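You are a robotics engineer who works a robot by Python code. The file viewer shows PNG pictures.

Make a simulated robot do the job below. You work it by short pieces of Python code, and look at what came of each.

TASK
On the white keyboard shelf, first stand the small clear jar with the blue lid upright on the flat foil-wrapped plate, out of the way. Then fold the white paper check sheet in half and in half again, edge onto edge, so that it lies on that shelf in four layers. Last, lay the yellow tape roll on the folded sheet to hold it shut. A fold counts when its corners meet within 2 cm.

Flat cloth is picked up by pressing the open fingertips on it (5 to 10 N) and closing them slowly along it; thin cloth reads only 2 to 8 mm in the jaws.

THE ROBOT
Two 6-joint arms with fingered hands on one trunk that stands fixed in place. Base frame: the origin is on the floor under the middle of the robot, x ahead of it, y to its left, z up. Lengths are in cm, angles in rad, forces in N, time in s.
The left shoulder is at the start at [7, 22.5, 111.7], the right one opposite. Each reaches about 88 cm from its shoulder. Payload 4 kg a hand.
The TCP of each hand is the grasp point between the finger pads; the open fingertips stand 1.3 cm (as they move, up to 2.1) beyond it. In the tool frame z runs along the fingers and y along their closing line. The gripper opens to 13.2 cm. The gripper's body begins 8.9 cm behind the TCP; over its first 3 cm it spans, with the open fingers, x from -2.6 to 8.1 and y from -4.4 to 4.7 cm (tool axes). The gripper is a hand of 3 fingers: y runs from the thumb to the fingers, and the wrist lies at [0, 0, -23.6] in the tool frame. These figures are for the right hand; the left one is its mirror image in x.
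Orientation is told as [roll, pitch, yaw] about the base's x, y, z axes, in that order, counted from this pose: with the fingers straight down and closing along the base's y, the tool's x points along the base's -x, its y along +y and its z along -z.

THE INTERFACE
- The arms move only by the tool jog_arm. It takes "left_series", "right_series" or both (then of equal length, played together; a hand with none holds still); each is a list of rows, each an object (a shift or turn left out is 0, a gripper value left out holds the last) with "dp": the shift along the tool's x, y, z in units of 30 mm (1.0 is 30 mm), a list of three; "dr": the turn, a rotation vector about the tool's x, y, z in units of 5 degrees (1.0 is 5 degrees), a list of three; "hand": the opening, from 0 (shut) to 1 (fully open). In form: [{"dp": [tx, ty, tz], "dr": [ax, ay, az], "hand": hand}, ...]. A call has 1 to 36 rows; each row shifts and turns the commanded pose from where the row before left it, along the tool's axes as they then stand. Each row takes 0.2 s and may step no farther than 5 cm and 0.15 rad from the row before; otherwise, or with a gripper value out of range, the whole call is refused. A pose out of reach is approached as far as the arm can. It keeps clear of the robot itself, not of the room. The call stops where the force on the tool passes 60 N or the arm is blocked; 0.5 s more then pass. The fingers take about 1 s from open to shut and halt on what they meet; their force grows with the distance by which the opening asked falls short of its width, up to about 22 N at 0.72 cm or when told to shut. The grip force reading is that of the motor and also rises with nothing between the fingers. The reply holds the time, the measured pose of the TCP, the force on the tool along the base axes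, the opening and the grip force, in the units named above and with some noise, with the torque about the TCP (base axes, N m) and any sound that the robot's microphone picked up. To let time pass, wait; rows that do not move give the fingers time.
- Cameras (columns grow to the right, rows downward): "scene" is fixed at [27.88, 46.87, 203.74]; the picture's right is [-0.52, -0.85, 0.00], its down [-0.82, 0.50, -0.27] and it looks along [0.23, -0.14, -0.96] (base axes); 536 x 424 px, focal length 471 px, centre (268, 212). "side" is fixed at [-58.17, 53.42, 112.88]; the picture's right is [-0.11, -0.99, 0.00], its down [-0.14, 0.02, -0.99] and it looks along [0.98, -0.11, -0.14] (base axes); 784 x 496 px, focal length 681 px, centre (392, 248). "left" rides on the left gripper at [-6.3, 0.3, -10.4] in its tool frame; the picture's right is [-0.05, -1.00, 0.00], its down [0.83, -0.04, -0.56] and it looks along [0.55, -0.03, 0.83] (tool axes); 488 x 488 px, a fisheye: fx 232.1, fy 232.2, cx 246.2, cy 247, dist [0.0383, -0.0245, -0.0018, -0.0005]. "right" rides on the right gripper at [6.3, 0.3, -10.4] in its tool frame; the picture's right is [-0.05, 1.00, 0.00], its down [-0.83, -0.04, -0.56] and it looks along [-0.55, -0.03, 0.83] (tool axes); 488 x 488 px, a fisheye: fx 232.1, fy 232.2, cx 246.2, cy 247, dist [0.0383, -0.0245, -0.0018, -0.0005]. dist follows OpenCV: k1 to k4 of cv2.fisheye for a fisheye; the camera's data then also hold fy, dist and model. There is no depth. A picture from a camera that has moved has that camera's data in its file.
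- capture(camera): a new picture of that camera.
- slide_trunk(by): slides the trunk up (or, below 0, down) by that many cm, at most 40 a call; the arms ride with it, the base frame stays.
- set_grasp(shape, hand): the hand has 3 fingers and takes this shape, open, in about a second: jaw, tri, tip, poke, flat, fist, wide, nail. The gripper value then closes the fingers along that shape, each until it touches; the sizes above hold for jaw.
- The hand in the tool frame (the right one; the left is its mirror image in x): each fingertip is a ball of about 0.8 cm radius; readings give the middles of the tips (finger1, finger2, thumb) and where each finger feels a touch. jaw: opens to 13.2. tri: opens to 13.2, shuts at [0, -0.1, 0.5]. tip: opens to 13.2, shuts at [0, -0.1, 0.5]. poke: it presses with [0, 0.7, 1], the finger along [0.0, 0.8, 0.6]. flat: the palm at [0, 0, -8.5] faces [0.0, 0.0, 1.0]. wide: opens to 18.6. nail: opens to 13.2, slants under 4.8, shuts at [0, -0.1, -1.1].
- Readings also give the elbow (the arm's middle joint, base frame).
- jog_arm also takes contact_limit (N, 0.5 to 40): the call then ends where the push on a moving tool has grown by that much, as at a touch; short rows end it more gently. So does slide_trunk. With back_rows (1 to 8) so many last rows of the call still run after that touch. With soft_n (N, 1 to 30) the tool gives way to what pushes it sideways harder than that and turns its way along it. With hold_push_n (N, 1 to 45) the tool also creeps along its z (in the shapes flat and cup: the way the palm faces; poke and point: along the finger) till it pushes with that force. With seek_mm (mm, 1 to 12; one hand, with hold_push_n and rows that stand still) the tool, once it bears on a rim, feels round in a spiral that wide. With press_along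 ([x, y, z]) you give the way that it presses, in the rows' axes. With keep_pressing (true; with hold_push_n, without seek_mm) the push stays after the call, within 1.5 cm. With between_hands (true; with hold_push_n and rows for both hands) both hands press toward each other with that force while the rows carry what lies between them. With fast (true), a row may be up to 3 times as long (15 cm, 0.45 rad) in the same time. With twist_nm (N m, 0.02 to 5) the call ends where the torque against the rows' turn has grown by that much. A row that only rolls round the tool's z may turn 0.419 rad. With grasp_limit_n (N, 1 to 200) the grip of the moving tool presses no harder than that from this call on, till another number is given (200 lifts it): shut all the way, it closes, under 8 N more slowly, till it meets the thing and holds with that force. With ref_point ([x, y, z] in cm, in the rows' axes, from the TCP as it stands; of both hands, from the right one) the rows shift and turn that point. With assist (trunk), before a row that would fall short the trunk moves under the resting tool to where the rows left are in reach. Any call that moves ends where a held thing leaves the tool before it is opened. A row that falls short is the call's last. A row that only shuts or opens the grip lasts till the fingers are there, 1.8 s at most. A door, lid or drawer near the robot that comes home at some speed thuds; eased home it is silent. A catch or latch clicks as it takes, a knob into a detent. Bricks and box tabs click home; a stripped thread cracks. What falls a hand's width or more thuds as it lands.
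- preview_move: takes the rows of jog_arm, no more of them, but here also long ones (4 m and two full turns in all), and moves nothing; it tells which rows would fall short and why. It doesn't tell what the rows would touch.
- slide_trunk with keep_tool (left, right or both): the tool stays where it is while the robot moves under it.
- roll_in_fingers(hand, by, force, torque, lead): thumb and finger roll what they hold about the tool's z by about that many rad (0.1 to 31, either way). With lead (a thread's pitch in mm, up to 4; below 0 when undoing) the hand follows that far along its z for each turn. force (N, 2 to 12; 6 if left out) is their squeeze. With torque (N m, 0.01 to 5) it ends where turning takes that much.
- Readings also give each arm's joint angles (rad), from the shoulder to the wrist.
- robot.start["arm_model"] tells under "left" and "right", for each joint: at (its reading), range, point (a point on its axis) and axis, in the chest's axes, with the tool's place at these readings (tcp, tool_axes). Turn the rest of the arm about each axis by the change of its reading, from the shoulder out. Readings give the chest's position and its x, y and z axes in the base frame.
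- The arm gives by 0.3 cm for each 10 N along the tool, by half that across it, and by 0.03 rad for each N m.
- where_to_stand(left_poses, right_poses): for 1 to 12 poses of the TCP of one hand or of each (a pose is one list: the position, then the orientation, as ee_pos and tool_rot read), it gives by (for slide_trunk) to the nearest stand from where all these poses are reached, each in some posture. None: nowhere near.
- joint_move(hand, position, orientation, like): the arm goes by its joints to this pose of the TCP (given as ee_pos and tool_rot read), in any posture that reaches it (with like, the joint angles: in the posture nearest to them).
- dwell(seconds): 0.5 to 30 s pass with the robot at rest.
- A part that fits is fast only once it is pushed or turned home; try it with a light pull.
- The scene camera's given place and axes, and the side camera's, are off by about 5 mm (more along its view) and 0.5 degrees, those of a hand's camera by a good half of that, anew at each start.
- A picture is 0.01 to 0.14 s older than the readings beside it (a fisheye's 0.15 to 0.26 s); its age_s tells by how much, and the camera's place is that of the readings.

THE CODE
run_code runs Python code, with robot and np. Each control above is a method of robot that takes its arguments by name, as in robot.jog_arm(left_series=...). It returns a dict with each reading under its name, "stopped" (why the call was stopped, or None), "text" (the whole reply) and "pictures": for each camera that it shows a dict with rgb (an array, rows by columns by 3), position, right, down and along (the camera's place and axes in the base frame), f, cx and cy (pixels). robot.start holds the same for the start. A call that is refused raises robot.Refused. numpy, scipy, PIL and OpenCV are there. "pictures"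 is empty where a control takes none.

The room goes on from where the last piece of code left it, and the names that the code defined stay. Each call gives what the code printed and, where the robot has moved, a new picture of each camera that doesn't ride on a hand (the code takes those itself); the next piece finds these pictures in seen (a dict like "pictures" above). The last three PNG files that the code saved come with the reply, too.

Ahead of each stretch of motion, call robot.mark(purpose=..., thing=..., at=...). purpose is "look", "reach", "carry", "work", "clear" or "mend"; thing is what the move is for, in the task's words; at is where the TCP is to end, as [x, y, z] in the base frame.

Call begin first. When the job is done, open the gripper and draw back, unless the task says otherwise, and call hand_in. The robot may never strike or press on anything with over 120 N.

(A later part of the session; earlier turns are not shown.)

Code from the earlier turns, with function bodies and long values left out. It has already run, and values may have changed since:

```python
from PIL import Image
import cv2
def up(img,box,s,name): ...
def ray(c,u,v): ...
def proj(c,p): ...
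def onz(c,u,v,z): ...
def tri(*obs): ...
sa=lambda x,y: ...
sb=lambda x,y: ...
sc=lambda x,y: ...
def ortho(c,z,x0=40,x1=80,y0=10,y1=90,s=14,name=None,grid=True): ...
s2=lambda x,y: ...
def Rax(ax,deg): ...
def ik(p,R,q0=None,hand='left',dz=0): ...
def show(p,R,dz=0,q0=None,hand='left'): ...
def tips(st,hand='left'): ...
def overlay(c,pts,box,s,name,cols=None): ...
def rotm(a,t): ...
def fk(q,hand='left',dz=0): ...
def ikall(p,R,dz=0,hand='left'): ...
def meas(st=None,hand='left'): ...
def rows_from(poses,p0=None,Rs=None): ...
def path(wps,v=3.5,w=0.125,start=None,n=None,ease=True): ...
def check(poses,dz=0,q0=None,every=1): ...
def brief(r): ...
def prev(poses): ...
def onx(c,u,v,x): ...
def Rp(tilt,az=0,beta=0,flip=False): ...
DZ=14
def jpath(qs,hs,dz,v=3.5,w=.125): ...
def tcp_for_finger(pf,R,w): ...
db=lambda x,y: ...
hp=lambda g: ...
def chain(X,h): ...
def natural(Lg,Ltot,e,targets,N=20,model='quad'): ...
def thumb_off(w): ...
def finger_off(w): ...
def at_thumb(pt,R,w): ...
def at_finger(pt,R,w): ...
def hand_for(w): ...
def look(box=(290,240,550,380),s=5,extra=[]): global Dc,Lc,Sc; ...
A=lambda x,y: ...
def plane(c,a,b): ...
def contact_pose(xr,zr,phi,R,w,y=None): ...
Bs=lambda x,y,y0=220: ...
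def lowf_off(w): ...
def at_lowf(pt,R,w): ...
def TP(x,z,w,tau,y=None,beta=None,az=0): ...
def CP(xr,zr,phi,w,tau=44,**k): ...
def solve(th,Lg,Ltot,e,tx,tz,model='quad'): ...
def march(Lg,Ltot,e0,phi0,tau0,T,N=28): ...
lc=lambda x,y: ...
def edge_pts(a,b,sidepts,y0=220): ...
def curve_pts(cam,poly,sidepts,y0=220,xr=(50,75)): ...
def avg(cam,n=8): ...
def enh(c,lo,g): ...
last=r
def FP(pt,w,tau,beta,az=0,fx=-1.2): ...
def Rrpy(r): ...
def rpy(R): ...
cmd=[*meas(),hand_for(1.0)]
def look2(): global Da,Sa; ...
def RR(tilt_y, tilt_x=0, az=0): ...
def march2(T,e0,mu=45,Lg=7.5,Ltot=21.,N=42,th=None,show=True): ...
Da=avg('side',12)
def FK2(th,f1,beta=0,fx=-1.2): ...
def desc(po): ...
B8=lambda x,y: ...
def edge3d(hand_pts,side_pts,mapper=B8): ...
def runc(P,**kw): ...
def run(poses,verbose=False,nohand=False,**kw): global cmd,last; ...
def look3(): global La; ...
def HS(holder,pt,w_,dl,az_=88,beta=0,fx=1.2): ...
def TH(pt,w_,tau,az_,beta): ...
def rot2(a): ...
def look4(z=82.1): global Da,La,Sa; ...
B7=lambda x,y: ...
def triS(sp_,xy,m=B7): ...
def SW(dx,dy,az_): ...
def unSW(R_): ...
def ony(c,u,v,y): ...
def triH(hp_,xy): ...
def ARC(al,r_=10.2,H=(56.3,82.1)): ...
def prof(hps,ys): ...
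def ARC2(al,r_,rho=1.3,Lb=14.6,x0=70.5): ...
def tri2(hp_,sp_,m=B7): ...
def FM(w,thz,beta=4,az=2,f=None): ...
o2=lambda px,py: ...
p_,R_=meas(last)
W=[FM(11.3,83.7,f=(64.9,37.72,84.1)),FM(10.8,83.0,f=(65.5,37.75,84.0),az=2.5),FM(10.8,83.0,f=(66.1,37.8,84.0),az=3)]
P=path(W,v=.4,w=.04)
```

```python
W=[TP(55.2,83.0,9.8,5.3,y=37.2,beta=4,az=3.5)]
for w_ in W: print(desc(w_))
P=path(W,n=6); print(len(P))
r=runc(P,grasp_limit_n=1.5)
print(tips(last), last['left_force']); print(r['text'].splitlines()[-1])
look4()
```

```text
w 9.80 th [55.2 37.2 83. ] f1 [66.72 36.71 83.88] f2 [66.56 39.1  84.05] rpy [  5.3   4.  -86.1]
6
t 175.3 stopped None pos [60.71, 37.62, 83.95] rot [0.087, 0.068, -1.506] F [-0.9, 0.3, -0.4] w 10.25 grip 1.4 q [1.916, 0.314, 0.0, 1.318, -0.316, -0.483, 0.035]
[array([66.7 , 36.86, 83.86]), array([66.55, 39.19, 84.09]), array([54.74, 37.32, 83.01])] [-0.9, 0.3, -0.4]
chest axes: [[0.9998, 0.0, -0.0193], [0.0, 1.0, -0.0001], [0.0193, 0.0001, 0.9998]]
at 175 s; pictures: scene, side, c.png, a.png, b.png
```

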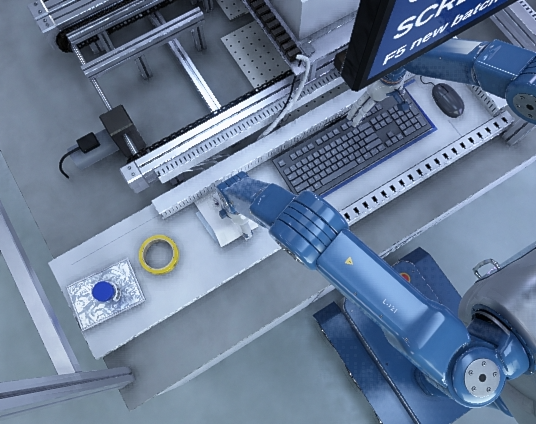

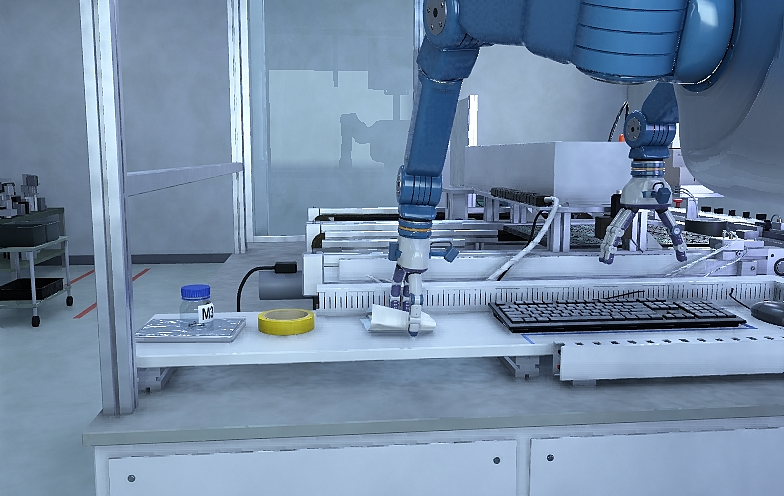

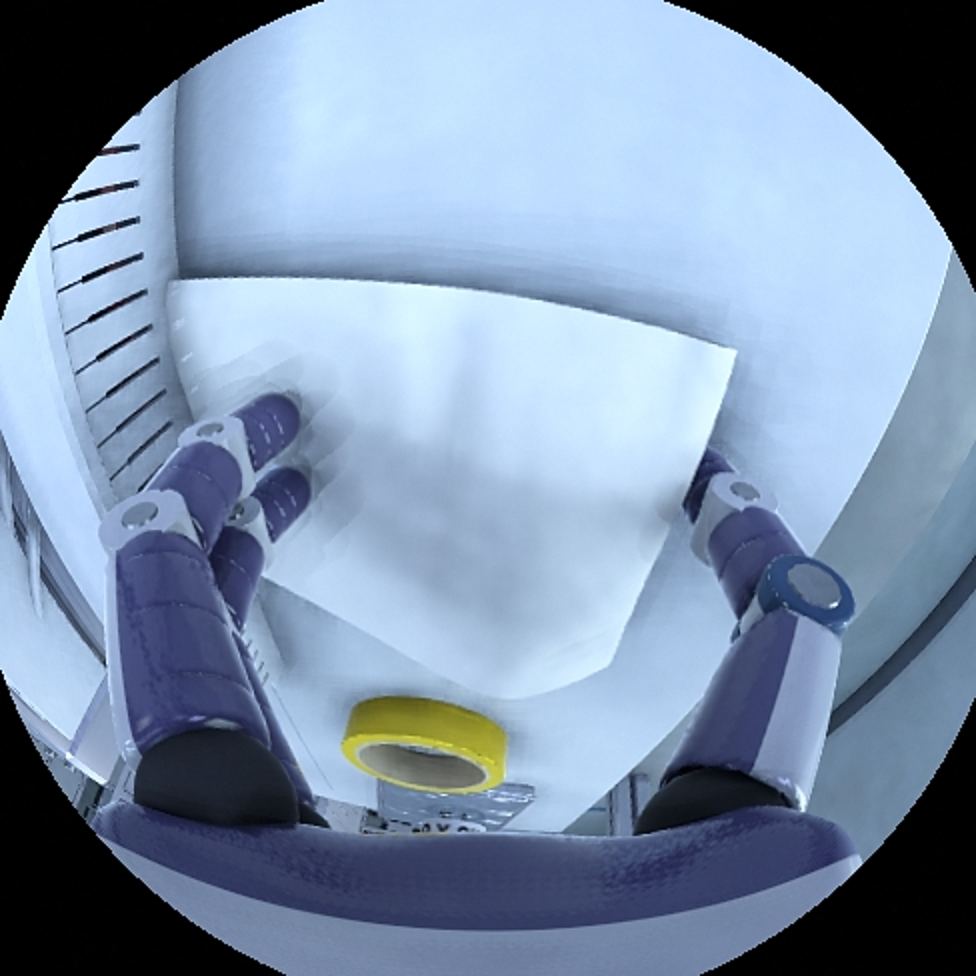

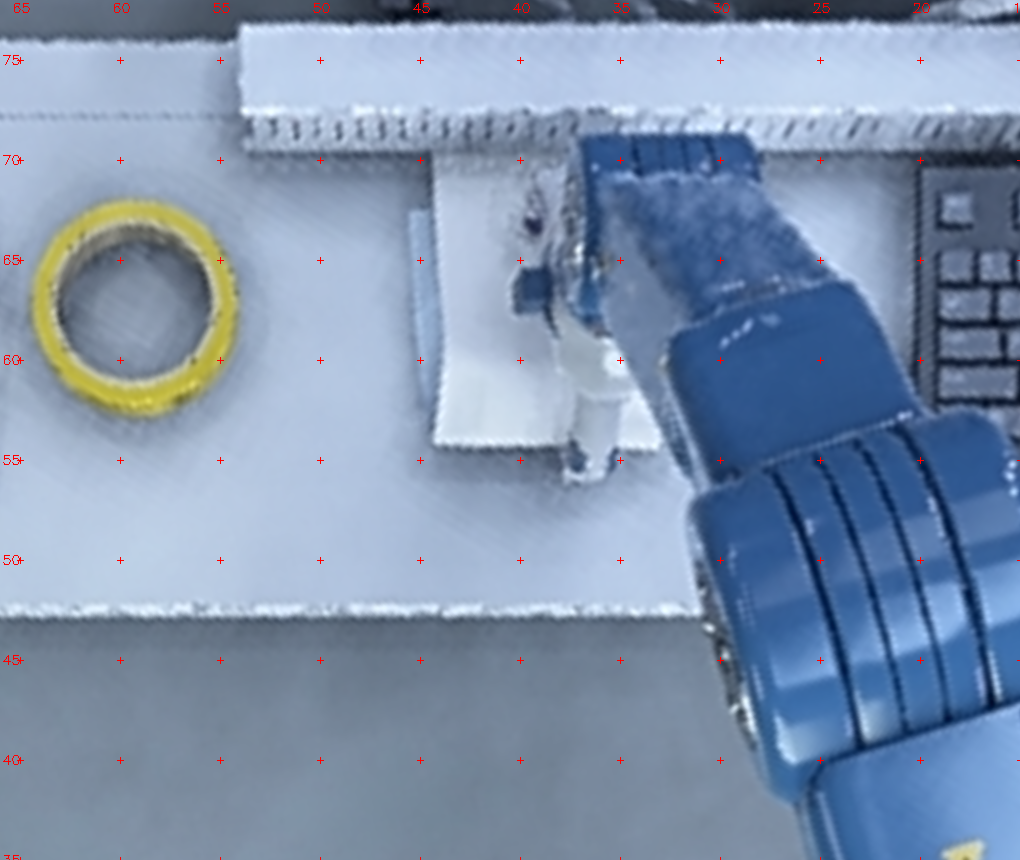

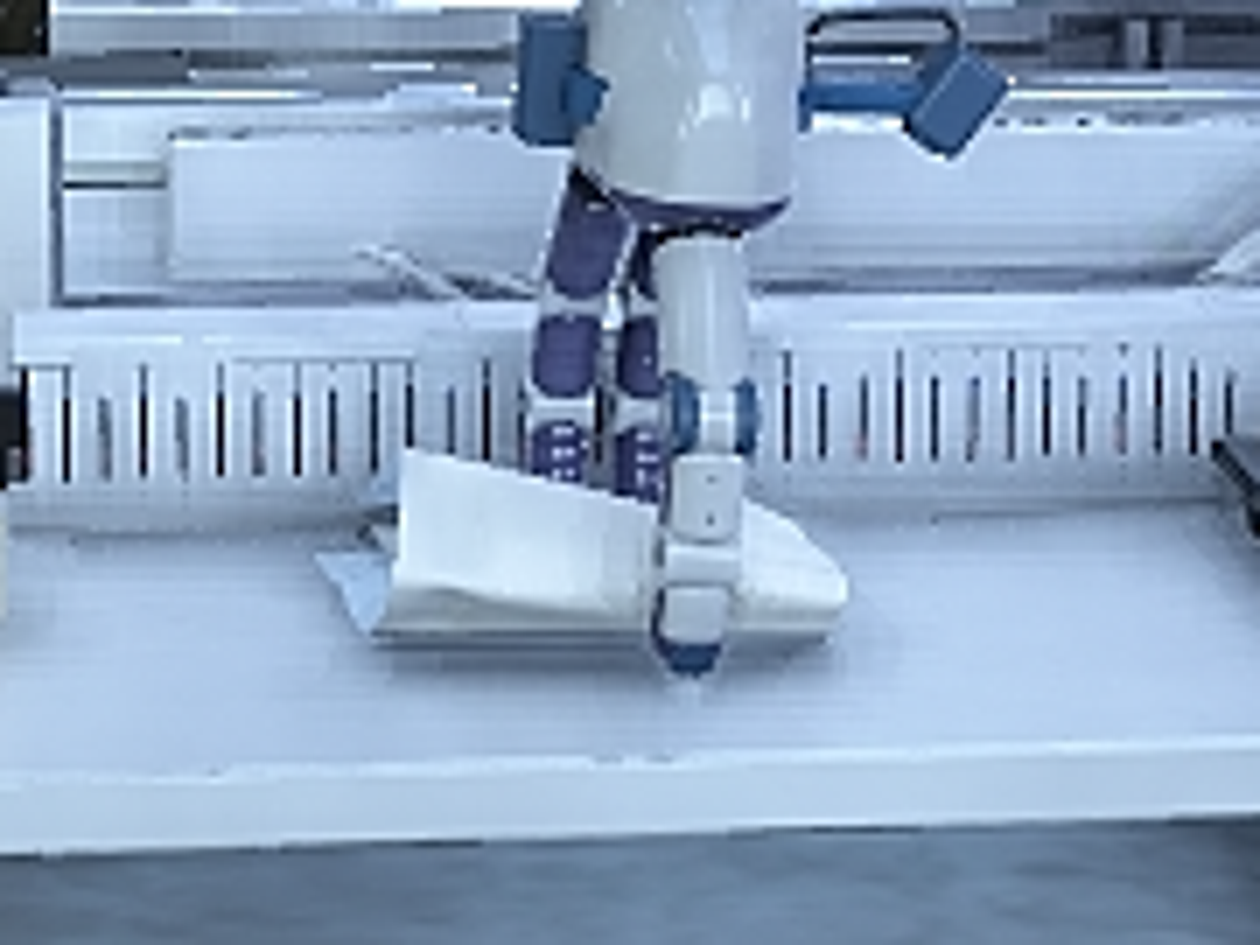

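```python
print('bend right top',tri2((736,349),(848,598)))
print('bend left top',tri2((611,666),(392,588)),triH((611,666),o2(434,444)))
print('bend left low',triS((372,636),o2(434,444)))
print('arch left',tri2((512,698),(405,450)))
print('base far left',triS((317,555),o2(410,211)), triH((292,682),o2(410,211)))
for z_ in (82.3,82.8,83.3): print('flap far right',z_,onz(*lc(170,280),z_))
for x_ in (55,55.5,56): print('bend right low',onx(*B7(828,637),x_)+[0,.2,.3],'left low',onx(*B7(372,636),x_)+[0,.2,.3])
overlay(Da,[],(350,290,450,345),12,'b.png')
im=Image.open('b.png'); a_=np.array(im).astype(float); a_=np.clip((a_-120)*2.0,0,255).astype(np.uint8); Image.fromarray(a_).save('b.png')
```

```text
bend right top (array([55.54, 33.08, 83.65]), np.float64(0.1))
bend left top (array([55.54, 44.62, 84.62]), np.float64(0.49)) (array([55.6 , 44.45, 84.73]), np.float64(0.22))
bend left low (array([55.81, 44.32, 82.94]), np.float64(0.48))
arch left (array([59.19, 43.67, 86.83]), np.float64(0.01))
base far left (array([67.65, 45.5 , 82.1 ]), np.float64(0.14)) (array([66.75, 45.4 , 86.87]), np.float64(0.63))
flap far right 82.3 [71.12 33.13 82.3 ]
flap far right 82.8 [70.66 33.01 82.8 ]
flap far right 83.3 [70.21 32.9  83.3 ]
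bend right low [55.   33.57 82.79] left low [55.   44.86 83.16]
bend right low [55.5  33.48 82.66] left low [55.5  44.82 83.03]
bend right low [56.   33.4  82.53] left low [56.   44.78 82.89]
at 175 s; pictures: b.png
```

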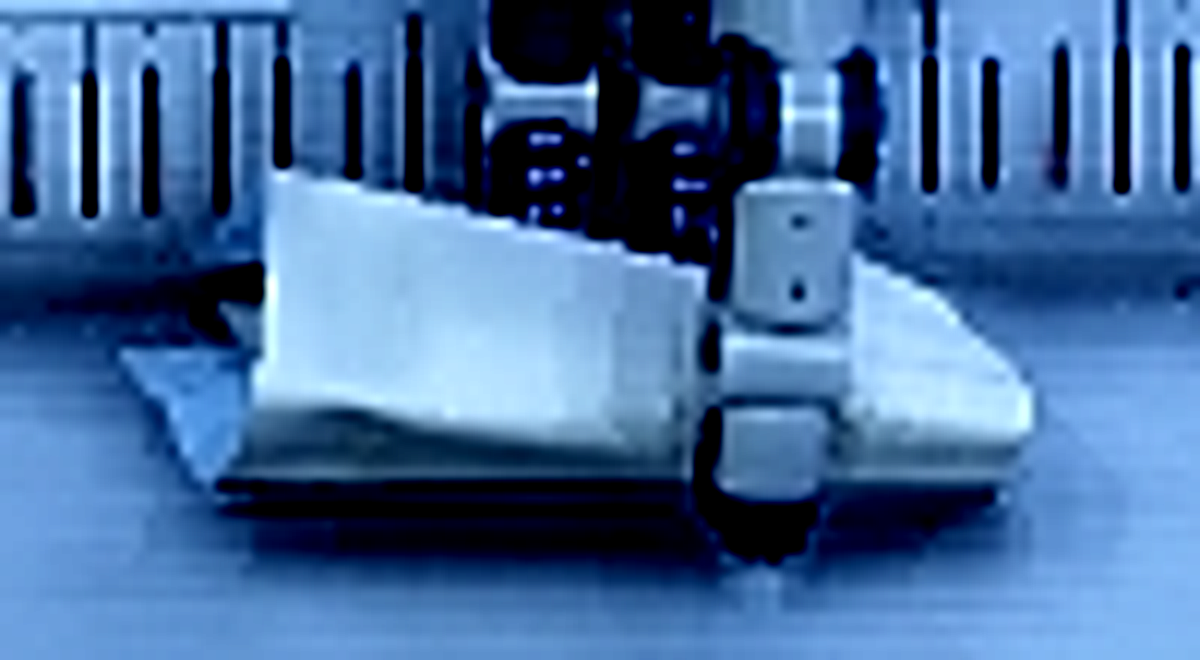

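```python
W=[TP(56.5,83.0,9.8,6.8,y=37.4,beta=4,az=3.5)]
for w_ in W: print(desc(w_))
P=path(W,n=6); print(len(P))
r=runc(P,grasp_limit_n=1.5)
print(tips(last), last['left_force'])
def look5(box=(350,285,450,345),s=12):
    look4()
    overlay(Da,[],box,s,'b.png')
    a_=np.array(Image.open('b.png')).astype(float); Image.fromarray(np.clip((a_-70)*1.4,0,255).astype(np.uint8)).save('b.png')
B12=lambda x,y:(Dc,350+x/12-.5,285+y/12-.5)
look5()
```

```text
w 9.80 th [56.5 37.4 83. ] f1 [67.99 36.91 84.18] f2 [67.83 39.3  84.35] rpy [  6.8   4.  -86. ]
6
t 176.8 stopped None pos [61.86, 37.67, 84.09] rot [0.111, 0.062, -1.504] F [-0.5, 0.3, -0.7] w 9.59 grip 0.6 q [1.906, 0.312, 0.0, 1.285, -0.286, -0.48, 0.007]
[array([67.39, 36.86, 84.12]), array([67.41, 39.29, 84.26]), array([56.21, 37.31, 83.13])] [-0.5, 0.3, -0.7]
at 177 s; pictures: scene, side, c.png, a.png, b.png
```

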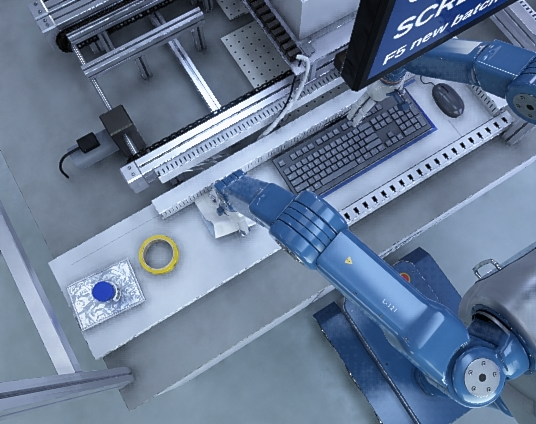

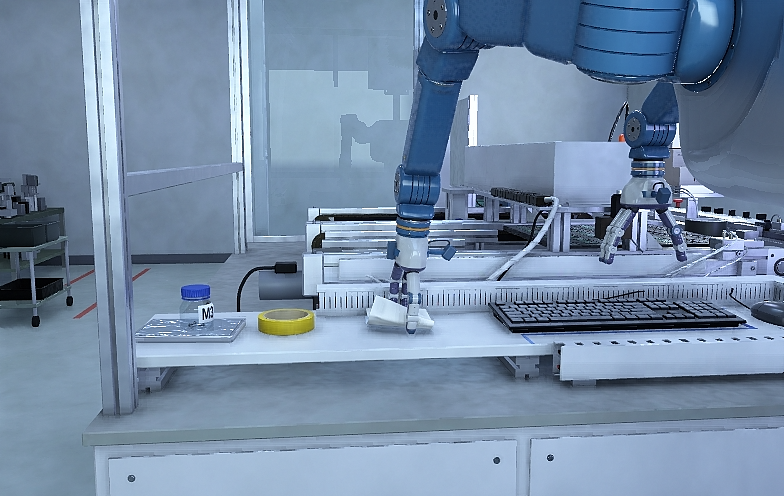

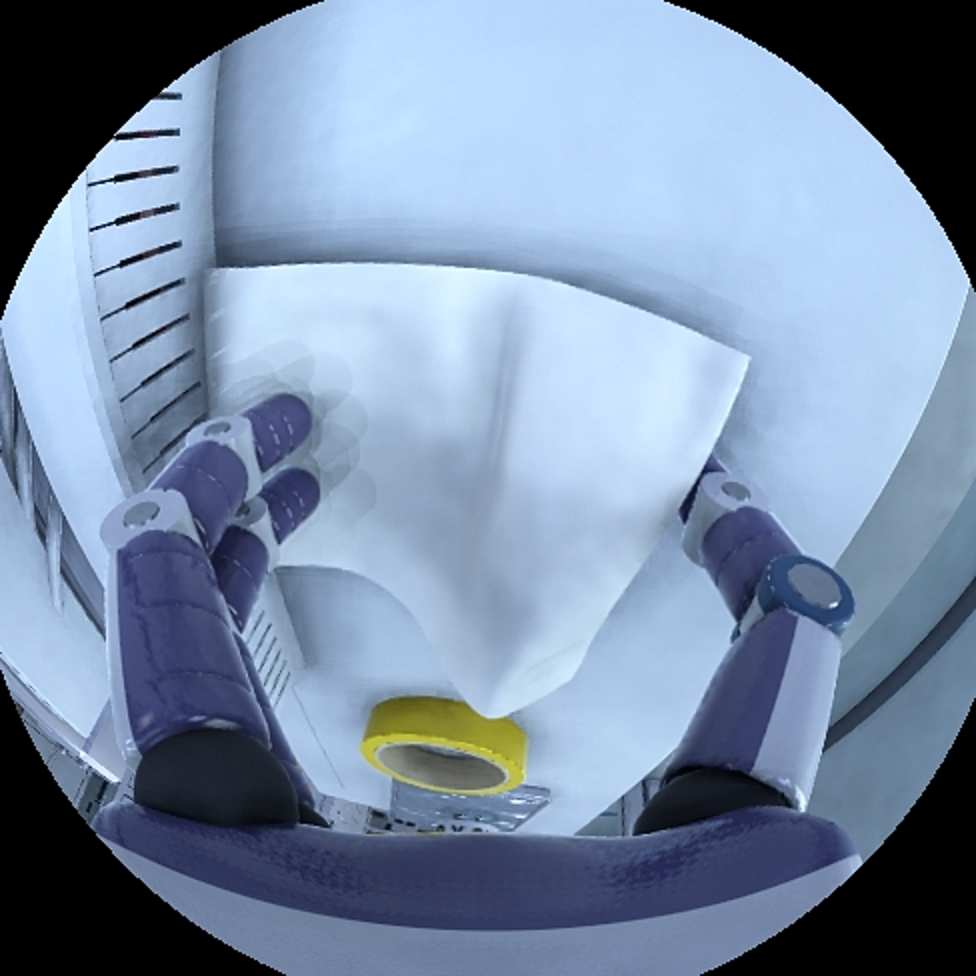

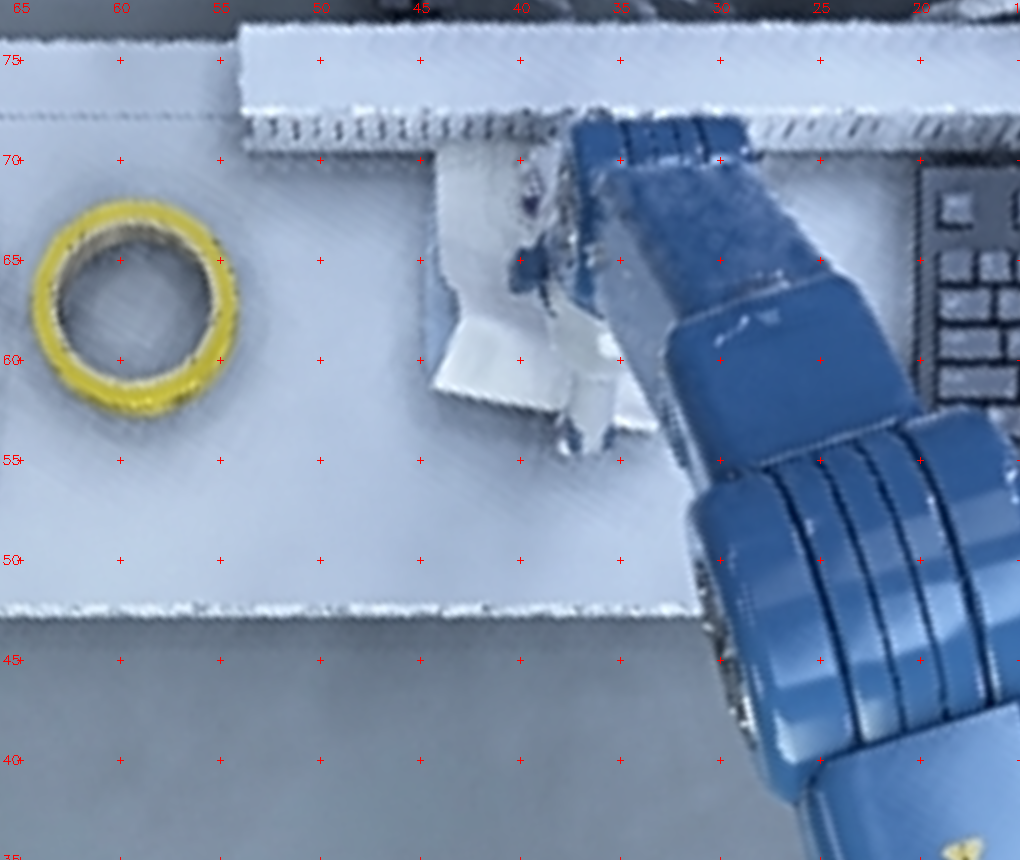

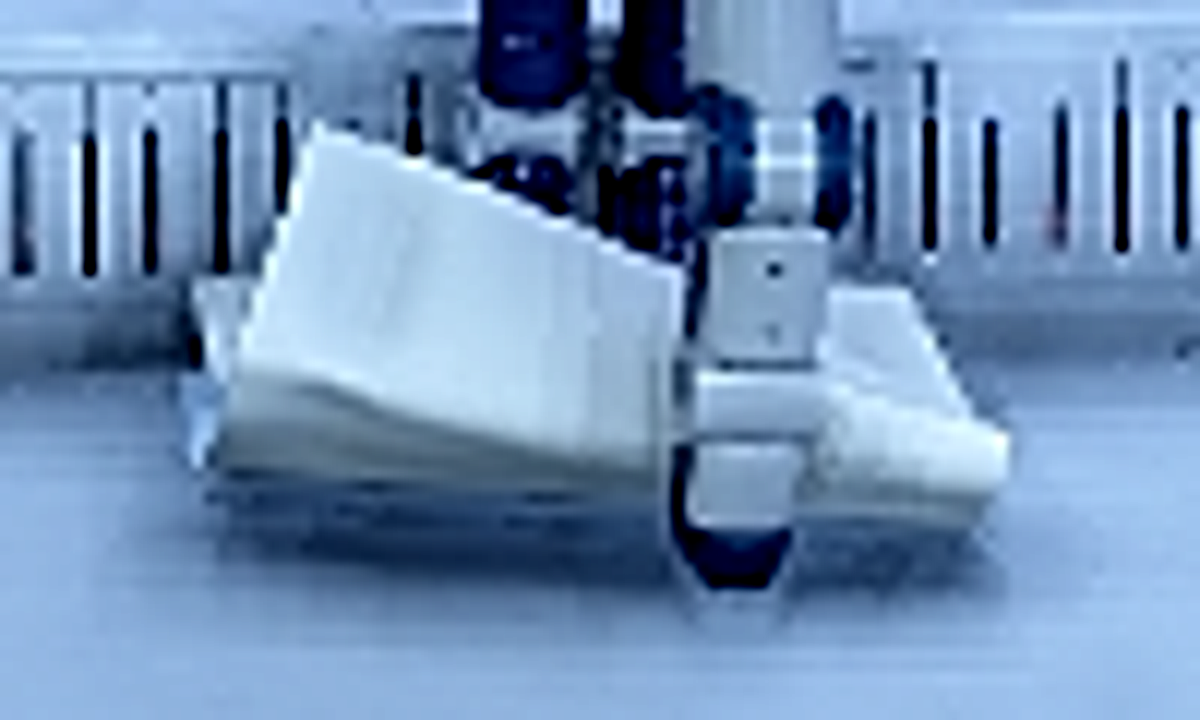

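```python
print('flap far right',tri2((208,268),(905,288),B12))
print('flap far left',triS((193,282),o2(436,140),B12), tri2((278,566),(193,282),B12))
print('bend right top',tri2((751,357),(1010,435),B12))
print('bend left top',tri2((572,680),(240,368),B12),triH((572,680),o2(434,388)))
print('arch left',tri2((494,718),(318,122),B12))
print('base far left on shelf', onz(*B12(182,378),81.75)+[0,.2,.3])
for x_ in (57,58,59): print('bend right low',onx(*B12(965,528),x_)+[0,.2,.3],'left low',onx(*B12(212,475),x_)+[0,.2,.3])
prof([(751,357),(700,330),(640,305),(580,286),(520,273),(450,266),(380,263),(300,264),(208,268)],np.linspace(33.5,33.1,9))
L_=avg('left',4)
im=np.array(Image.fromarray(L_['rgb']).crop((80,110,400,370)).resize((1280,1040),Image.BICUBIC)).astype(float)
Image.fromarray(np.clip((im-130)*2.2,0,255).astype(np.uint8)).save('c.png')
im=ortho(avg('scene',8),82.1,52,74,28,50,45); im=np.clip((im.astype(float)-90)*1.8,0,255).astype(np.uint8); Image.fromarray(im).save('a.png')
```

```text
flap far right (array([70.17, 32.93, 83.38]), np.float64(0.48))
flap far left (array([70.72, 44.23, 83.45]), np.float64(0.21)) (array([69.62, 43.95, 83.46]), np.float64(0.28))
bend right top (array([56.42, 33.3 , 84.18]), np.float64(0.12))
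bend left top (array([58.15, 44.63, 85.58]), np.float64(0.62)) (array([58.19, 44.48, 85.67]), np.float64(0.3))
arch left (array([60.75, 42.93, 88.22]), np.float64(0.09))
base far left on shelf [69.97 44.26 82.05]
bend right low [57.   33.73 82.63] left low [57.   44.78 83.75]
bend right low [58.   33.56 82.37] left low [58.   44.71 83.5 ]
bend right low [59.   33.39 82.1 ] left low [59.   44.63 83.24]
(751, 357) [56.02 33.5  83.41] arc 0.00
(700, 330) [57.08 33.45 82.2 ] arc 1.61
(640, 305) [58.56 33.4  81.05] arc 3.49
(580, 286) [60.23 33.35 80.25] arc 5.34
(520, 273) [62.01 33.3  79.99] arc 7.14
(450, 266) [64.01 33.25 80.51] arc 9.20
(380, 263) [65.89 33.2  81.18] arc 11.20
(300, 264) [67.99 33.15 81.99] arc 13.45
(208, 268) [70.88 33.1  82.51] arc 16.39
at 177 s; pictures: c.png, a.png
```

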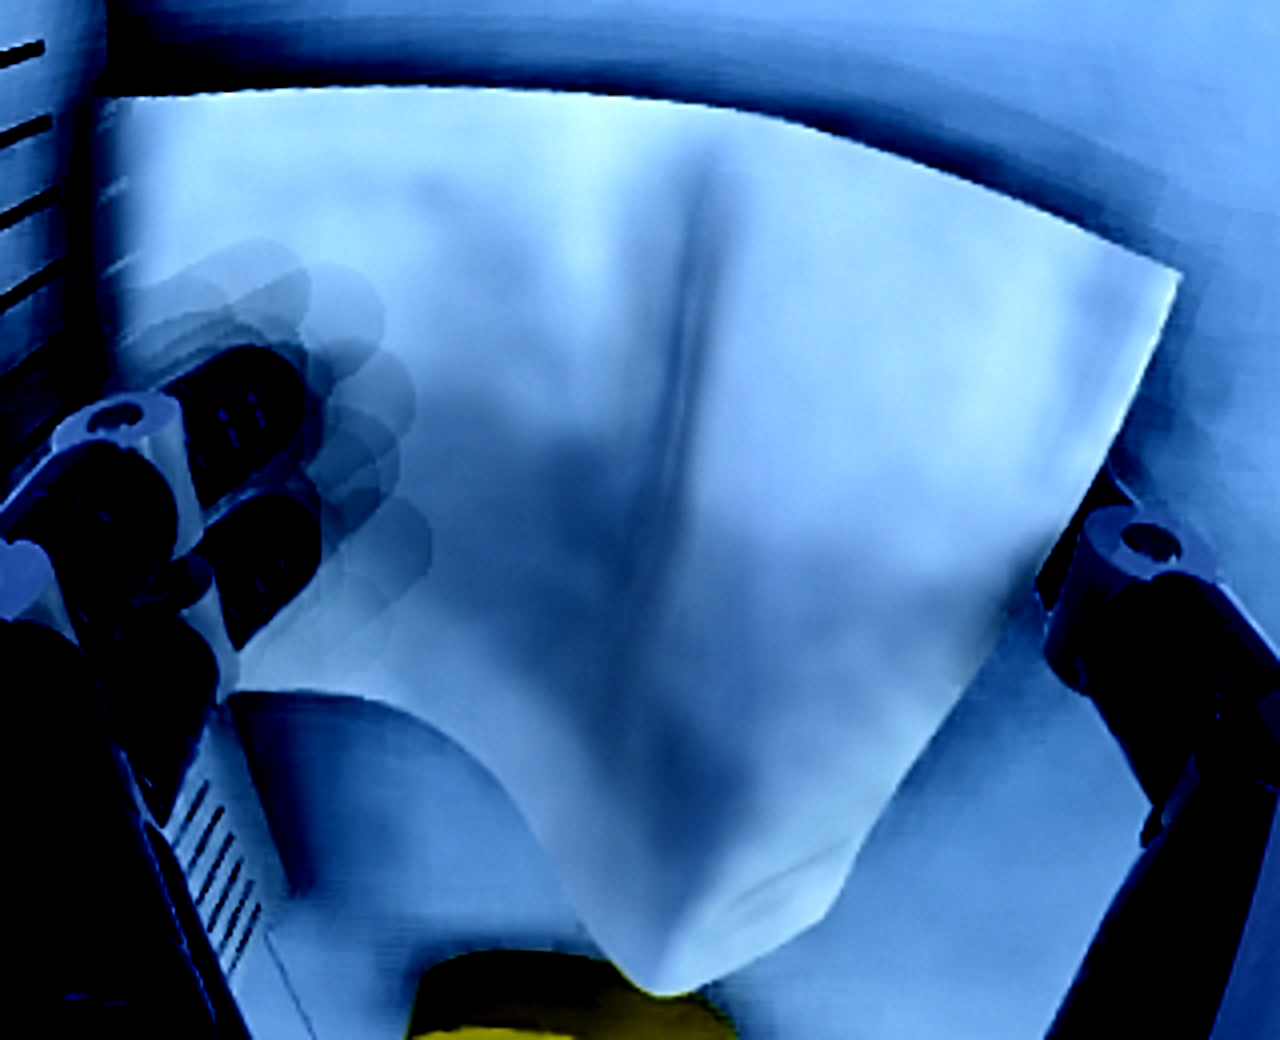

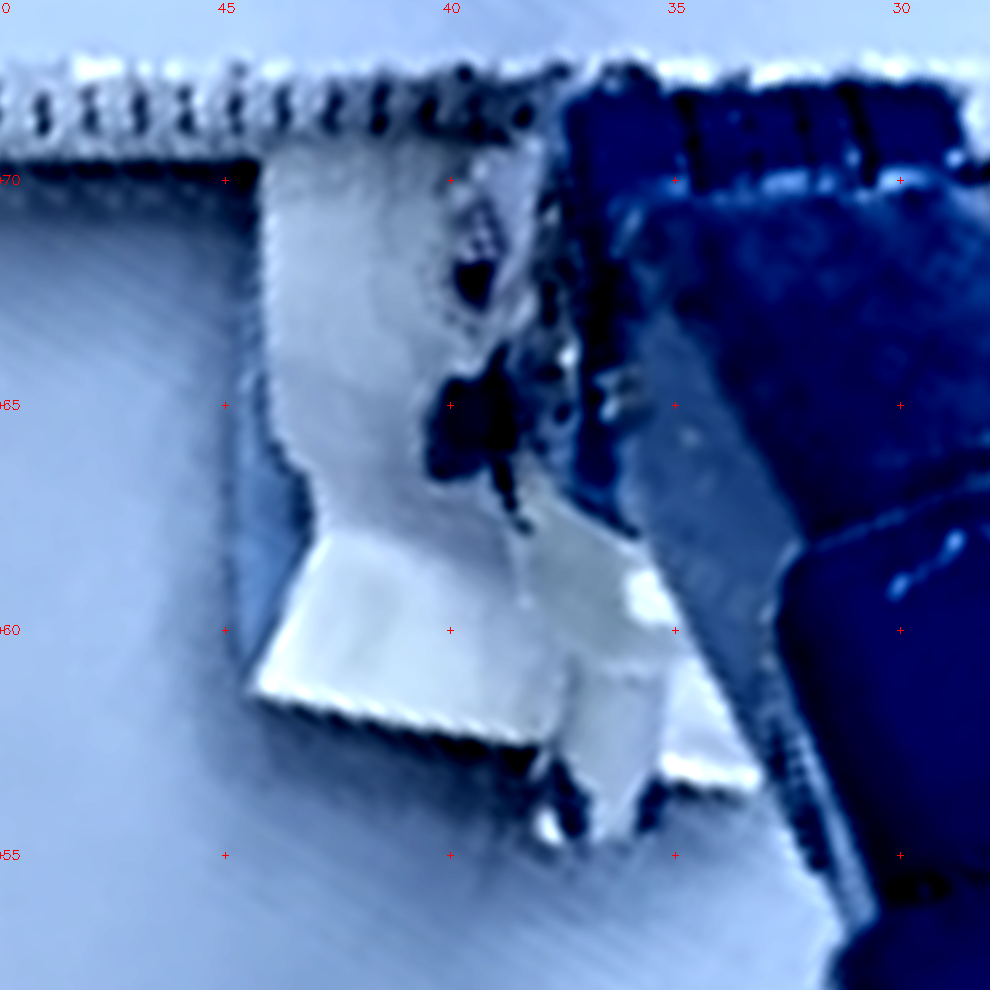

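```python
W=[TP(57.15,83.1,9.3,3.0,y=37.4,beta=1.5,az=3.5)]
for w_ in W: print(desc(w_))
P=path(W,n=5); print(len(P))
r=runc(P,grasp_limit_n=1.5)
print(tips(last), last['left_force'])
look5()
```

```text
w 9.30 th [57.15 37.4  83.1 ] f1 [68.19 36.88 83.54] f2 [68.04 39.27 83.61] rpy [  3.    1.5 -86.4]
5
t 178.2 stopped None pos [62.5, 37.77, 83.79] rot [0.045, 0.024, -1.51] F [-1.1, 0.2, 0.5] w 9.17 grip 0.8 q [1.845, 0.307, 0.0, 1.15, -0.157, -0.62, -0.113]
[array([67.78, 36.91, 83.46]), array([67.83, 39.31, 83.62]), array([56.93, 37.41, 83.17])] [-1.1, 0.2, 0.5]
at 178 s; pictures: scene, side, c.png, a.png, b.png
```

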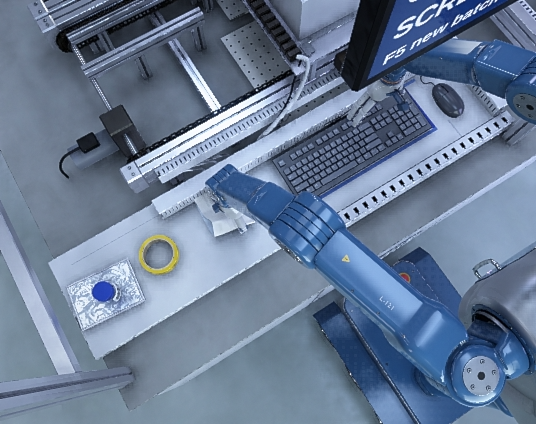

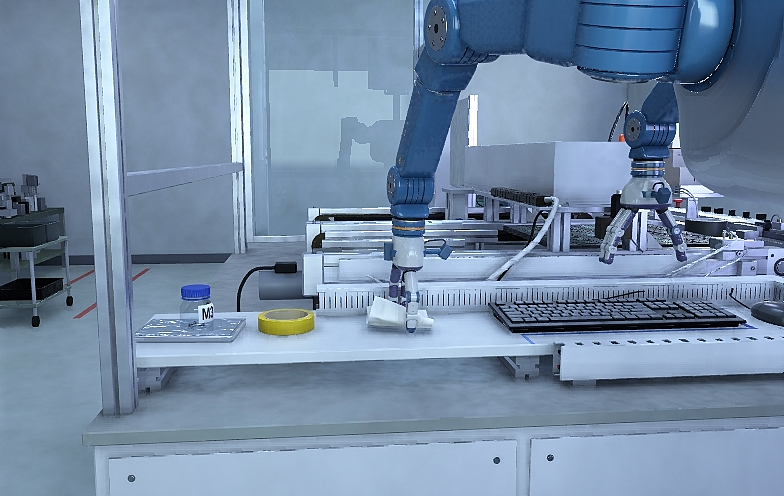

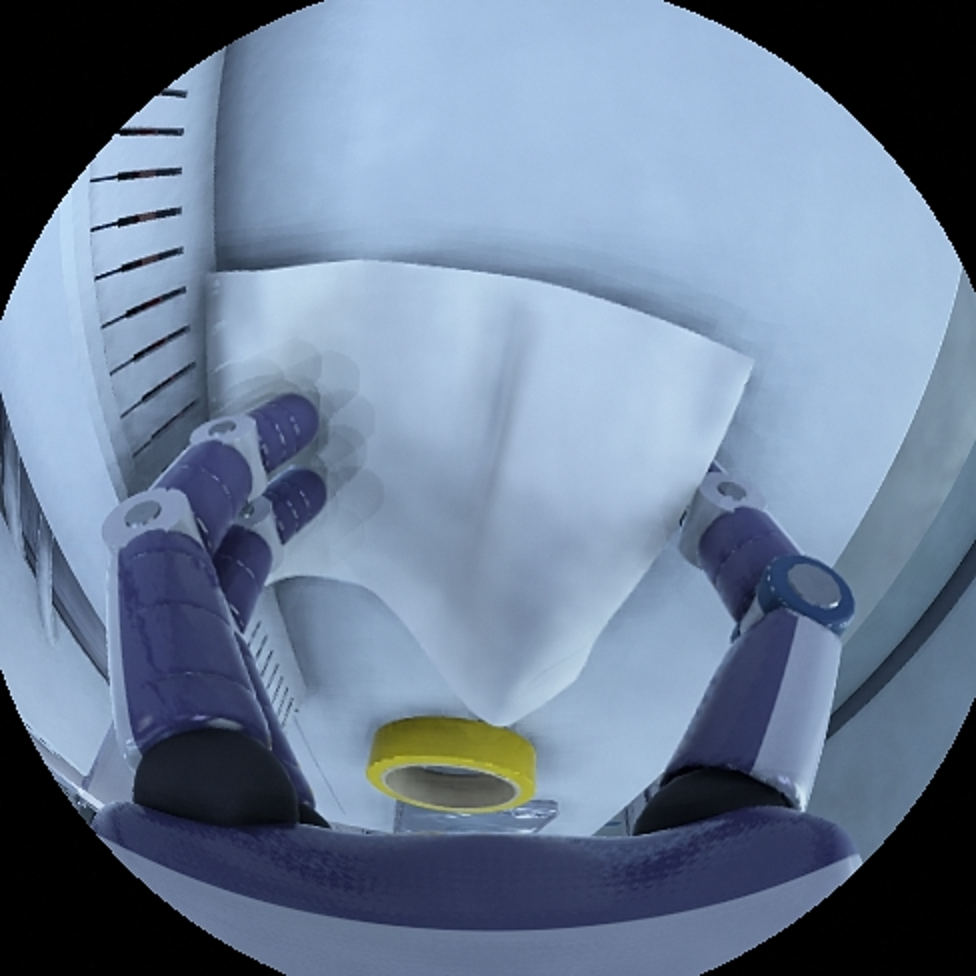

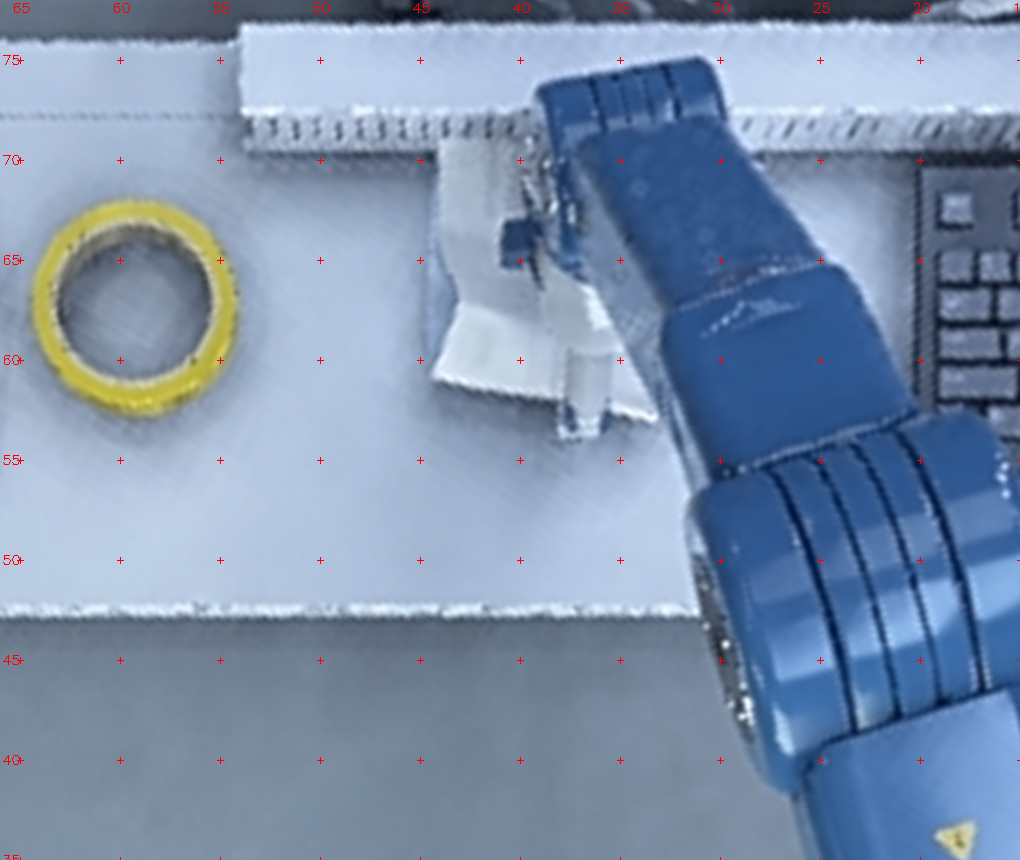

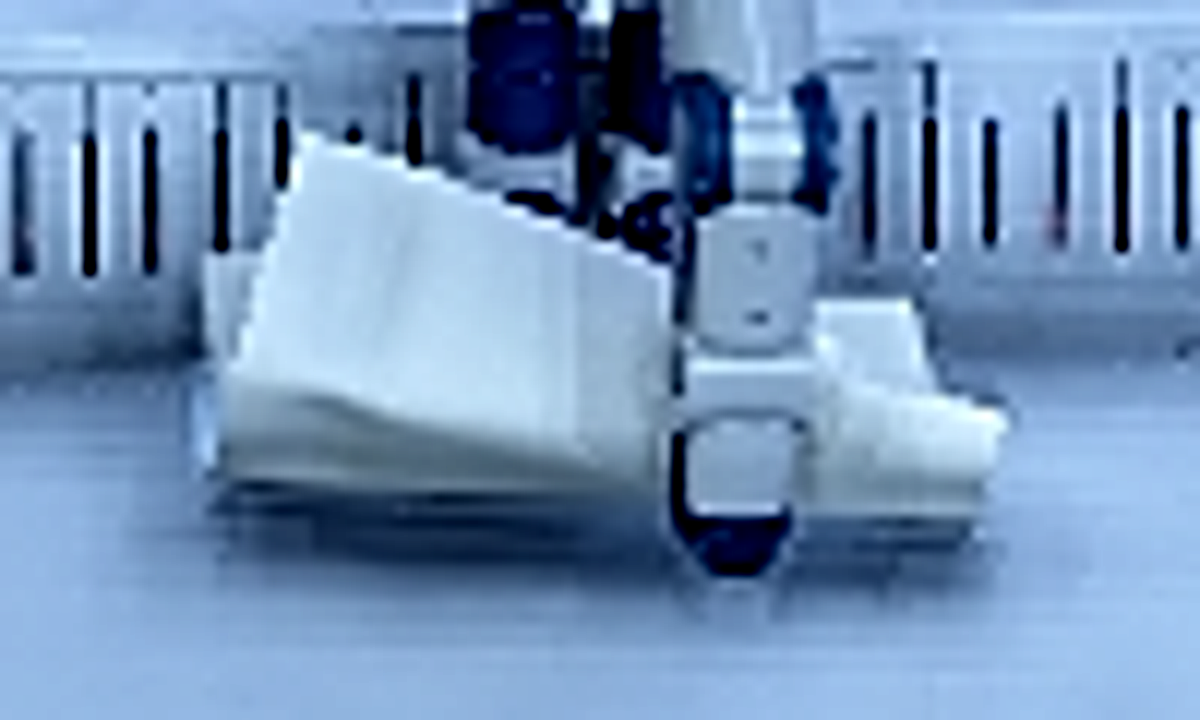

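```python
L_=avg('left',8)
im=np.array(Image.fromarray(L_['rgb']).crop((110,270,230,390)).resize((1080,1080),Image.BICUBIC)).astype(float)
im=np.clip((im-110)*2.4,0,255).astype(np.uint8)
for p_,c_ in [((70.6,44.3,82),(255,0,0)),((70.6,42,82),(255,0,0)),((70.6,47,82),(255,0,0)),((70.6,50,82),(255,0,0)),((69.6,44.3,82),(0,255,0)),((65,44.5,82),(0,255,0))]:
    u,v=proj(L_,np.array(p_)+[.25,0,0]); cv2.drawMarker(im,(int((u+.5-110)*9),int((v+.5-270)*9)),c_,cv2.MARKER_CROSS,12,1)
Image.fromarray(im).save('c.png')
D_=avg('side',10)
im=np.array(Image.fromarray(D_['rgb']).crop((355,300,385,335)).resize((900,1050),Image.BICUBIC)).astype(float)
im=np.clip((im-110)*2.2,0,255).astype(np.uint8)
for p_,c_ in [((70.6,44.3,82),(255,0,0)),((70.6,46,82),(255,0,0)),((69.6,44.3,82),(0,255,0)),((65,44.5,82),(0,255,0))]:
    u,v=proj(D_,np.array(p_)-[0,.2,.3]); cv2.drawMarker(im,(int((u+.5-355)*30),int((v+.5-300)*30)),c_,cv2.MARKER_CROSS,12,1)
Image.fromarray(im).save('b.png')
```

```text
at 178 s; pictures: c.png, b.png
```

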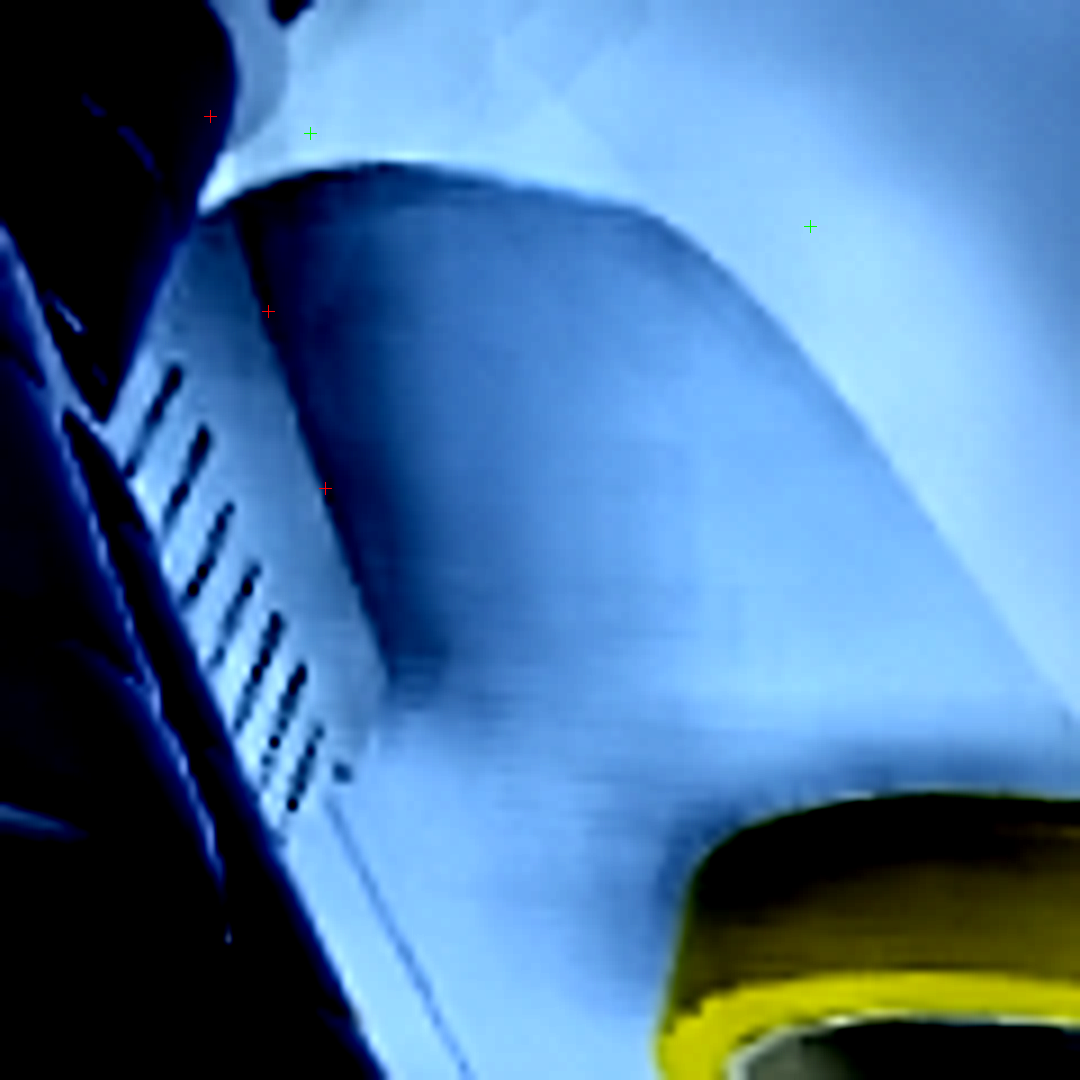

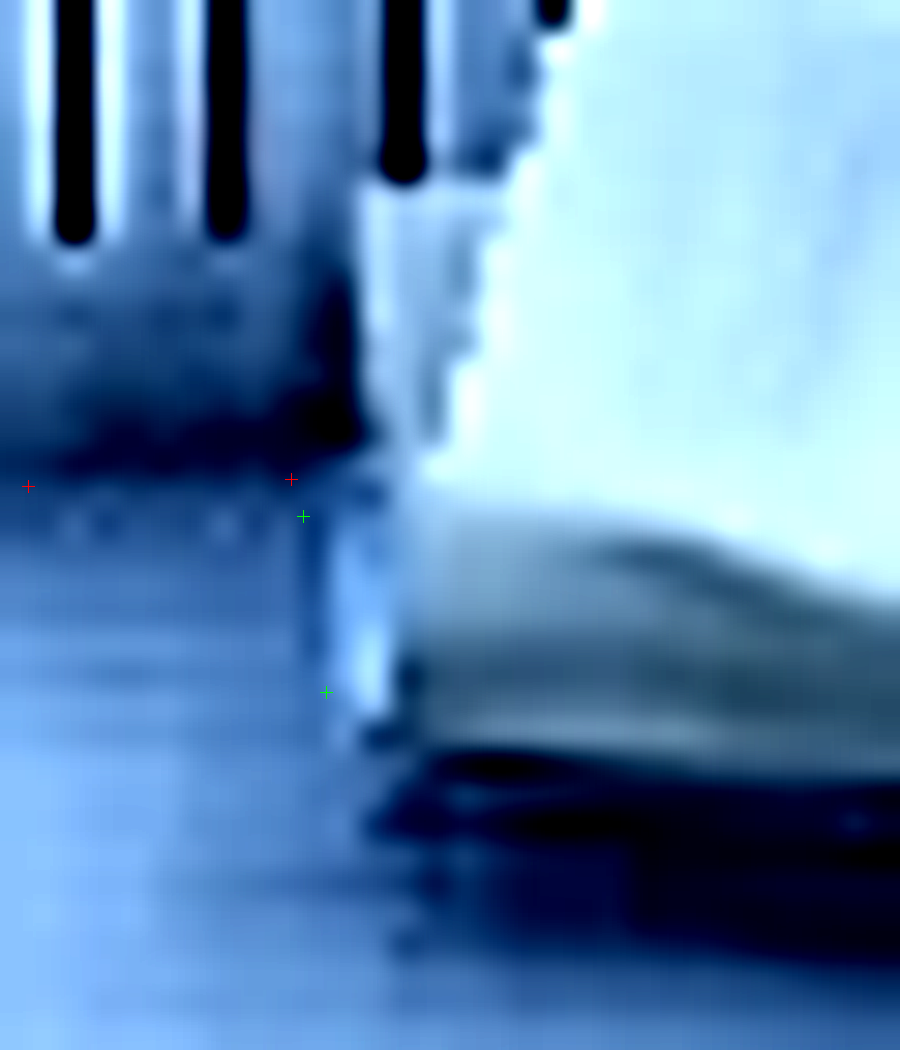

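```python
def hp(P,n,**kw):
    global cmd
    r=runc(P,hold_push_n=n,**kw)
    cmd=[np.array([P[-1][0][0],P[-1][0][1],cmd[0][2]]),P[-1][1],P[-1][2]]
    return r
W=[FP((67.7,38.05,83.0),8.85,-1.0,0.5,3.5,0)]
for w_ in W: print(desc(w_))
P=path(W,n=4)
r=runc(P,grasp_limit_n=1.5)
print(tips(last), last['left_force'])
W=[FP((67.7,38.05,82.85),8.85,-2.5,0.5,3.5,0)]
P=path(W,n=3)+[W[0]]*3
r=hp(P,10,grasp_limit_n=1.5)
print(tips(last), last['left_force'],last['left_moment']); print([l for l in r['text'].splitlines() if 'touch' in l])
look5()
```

```text
w 8.85 th [57.17 37.41 83.28] f1 [67.77 36.85 82.99] f2 [67.63 39.25 83.01] rpy [ -1.    0.5 -86.5]
t 179.5 stopped None pos [62.31, 37.67, 83.64] rot [-0.018, 0.005, -1.51] F [-1.2, 0.3, 0.6] w 8.73 grip 0.7 q [1.803, 0.302, 0.0, 1.052, -0.106, -0.74, -0.157]
[array([67.34, 36.81, 83.02]), array([67.37, 39.12, 83.06]), array([57.02, 37.3 , 83.36])] [-1.2, 0.3, 0.6]
t 181.2 stopped None pos [63.2, 37.86, 83.54] rot [-0.016, 0.011, -1.513] F [-2.6, 0.0, 7.9] w 7.85 grip 0.7 q [1.765, 0.295, 0.0, 0.977, -0.091, -0.777, -0.166]
[array([67.86, 36.9 , 82.95]), array([67.75, 39.29, 82.96]), array([58.05, 37.53, 83.2 ])] [-2.6, 0.0, 7.9] [0.0, -0.32, -0.03]
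[]
at 181 s; pictures: scene, side, c.png, a.png, b.png
```

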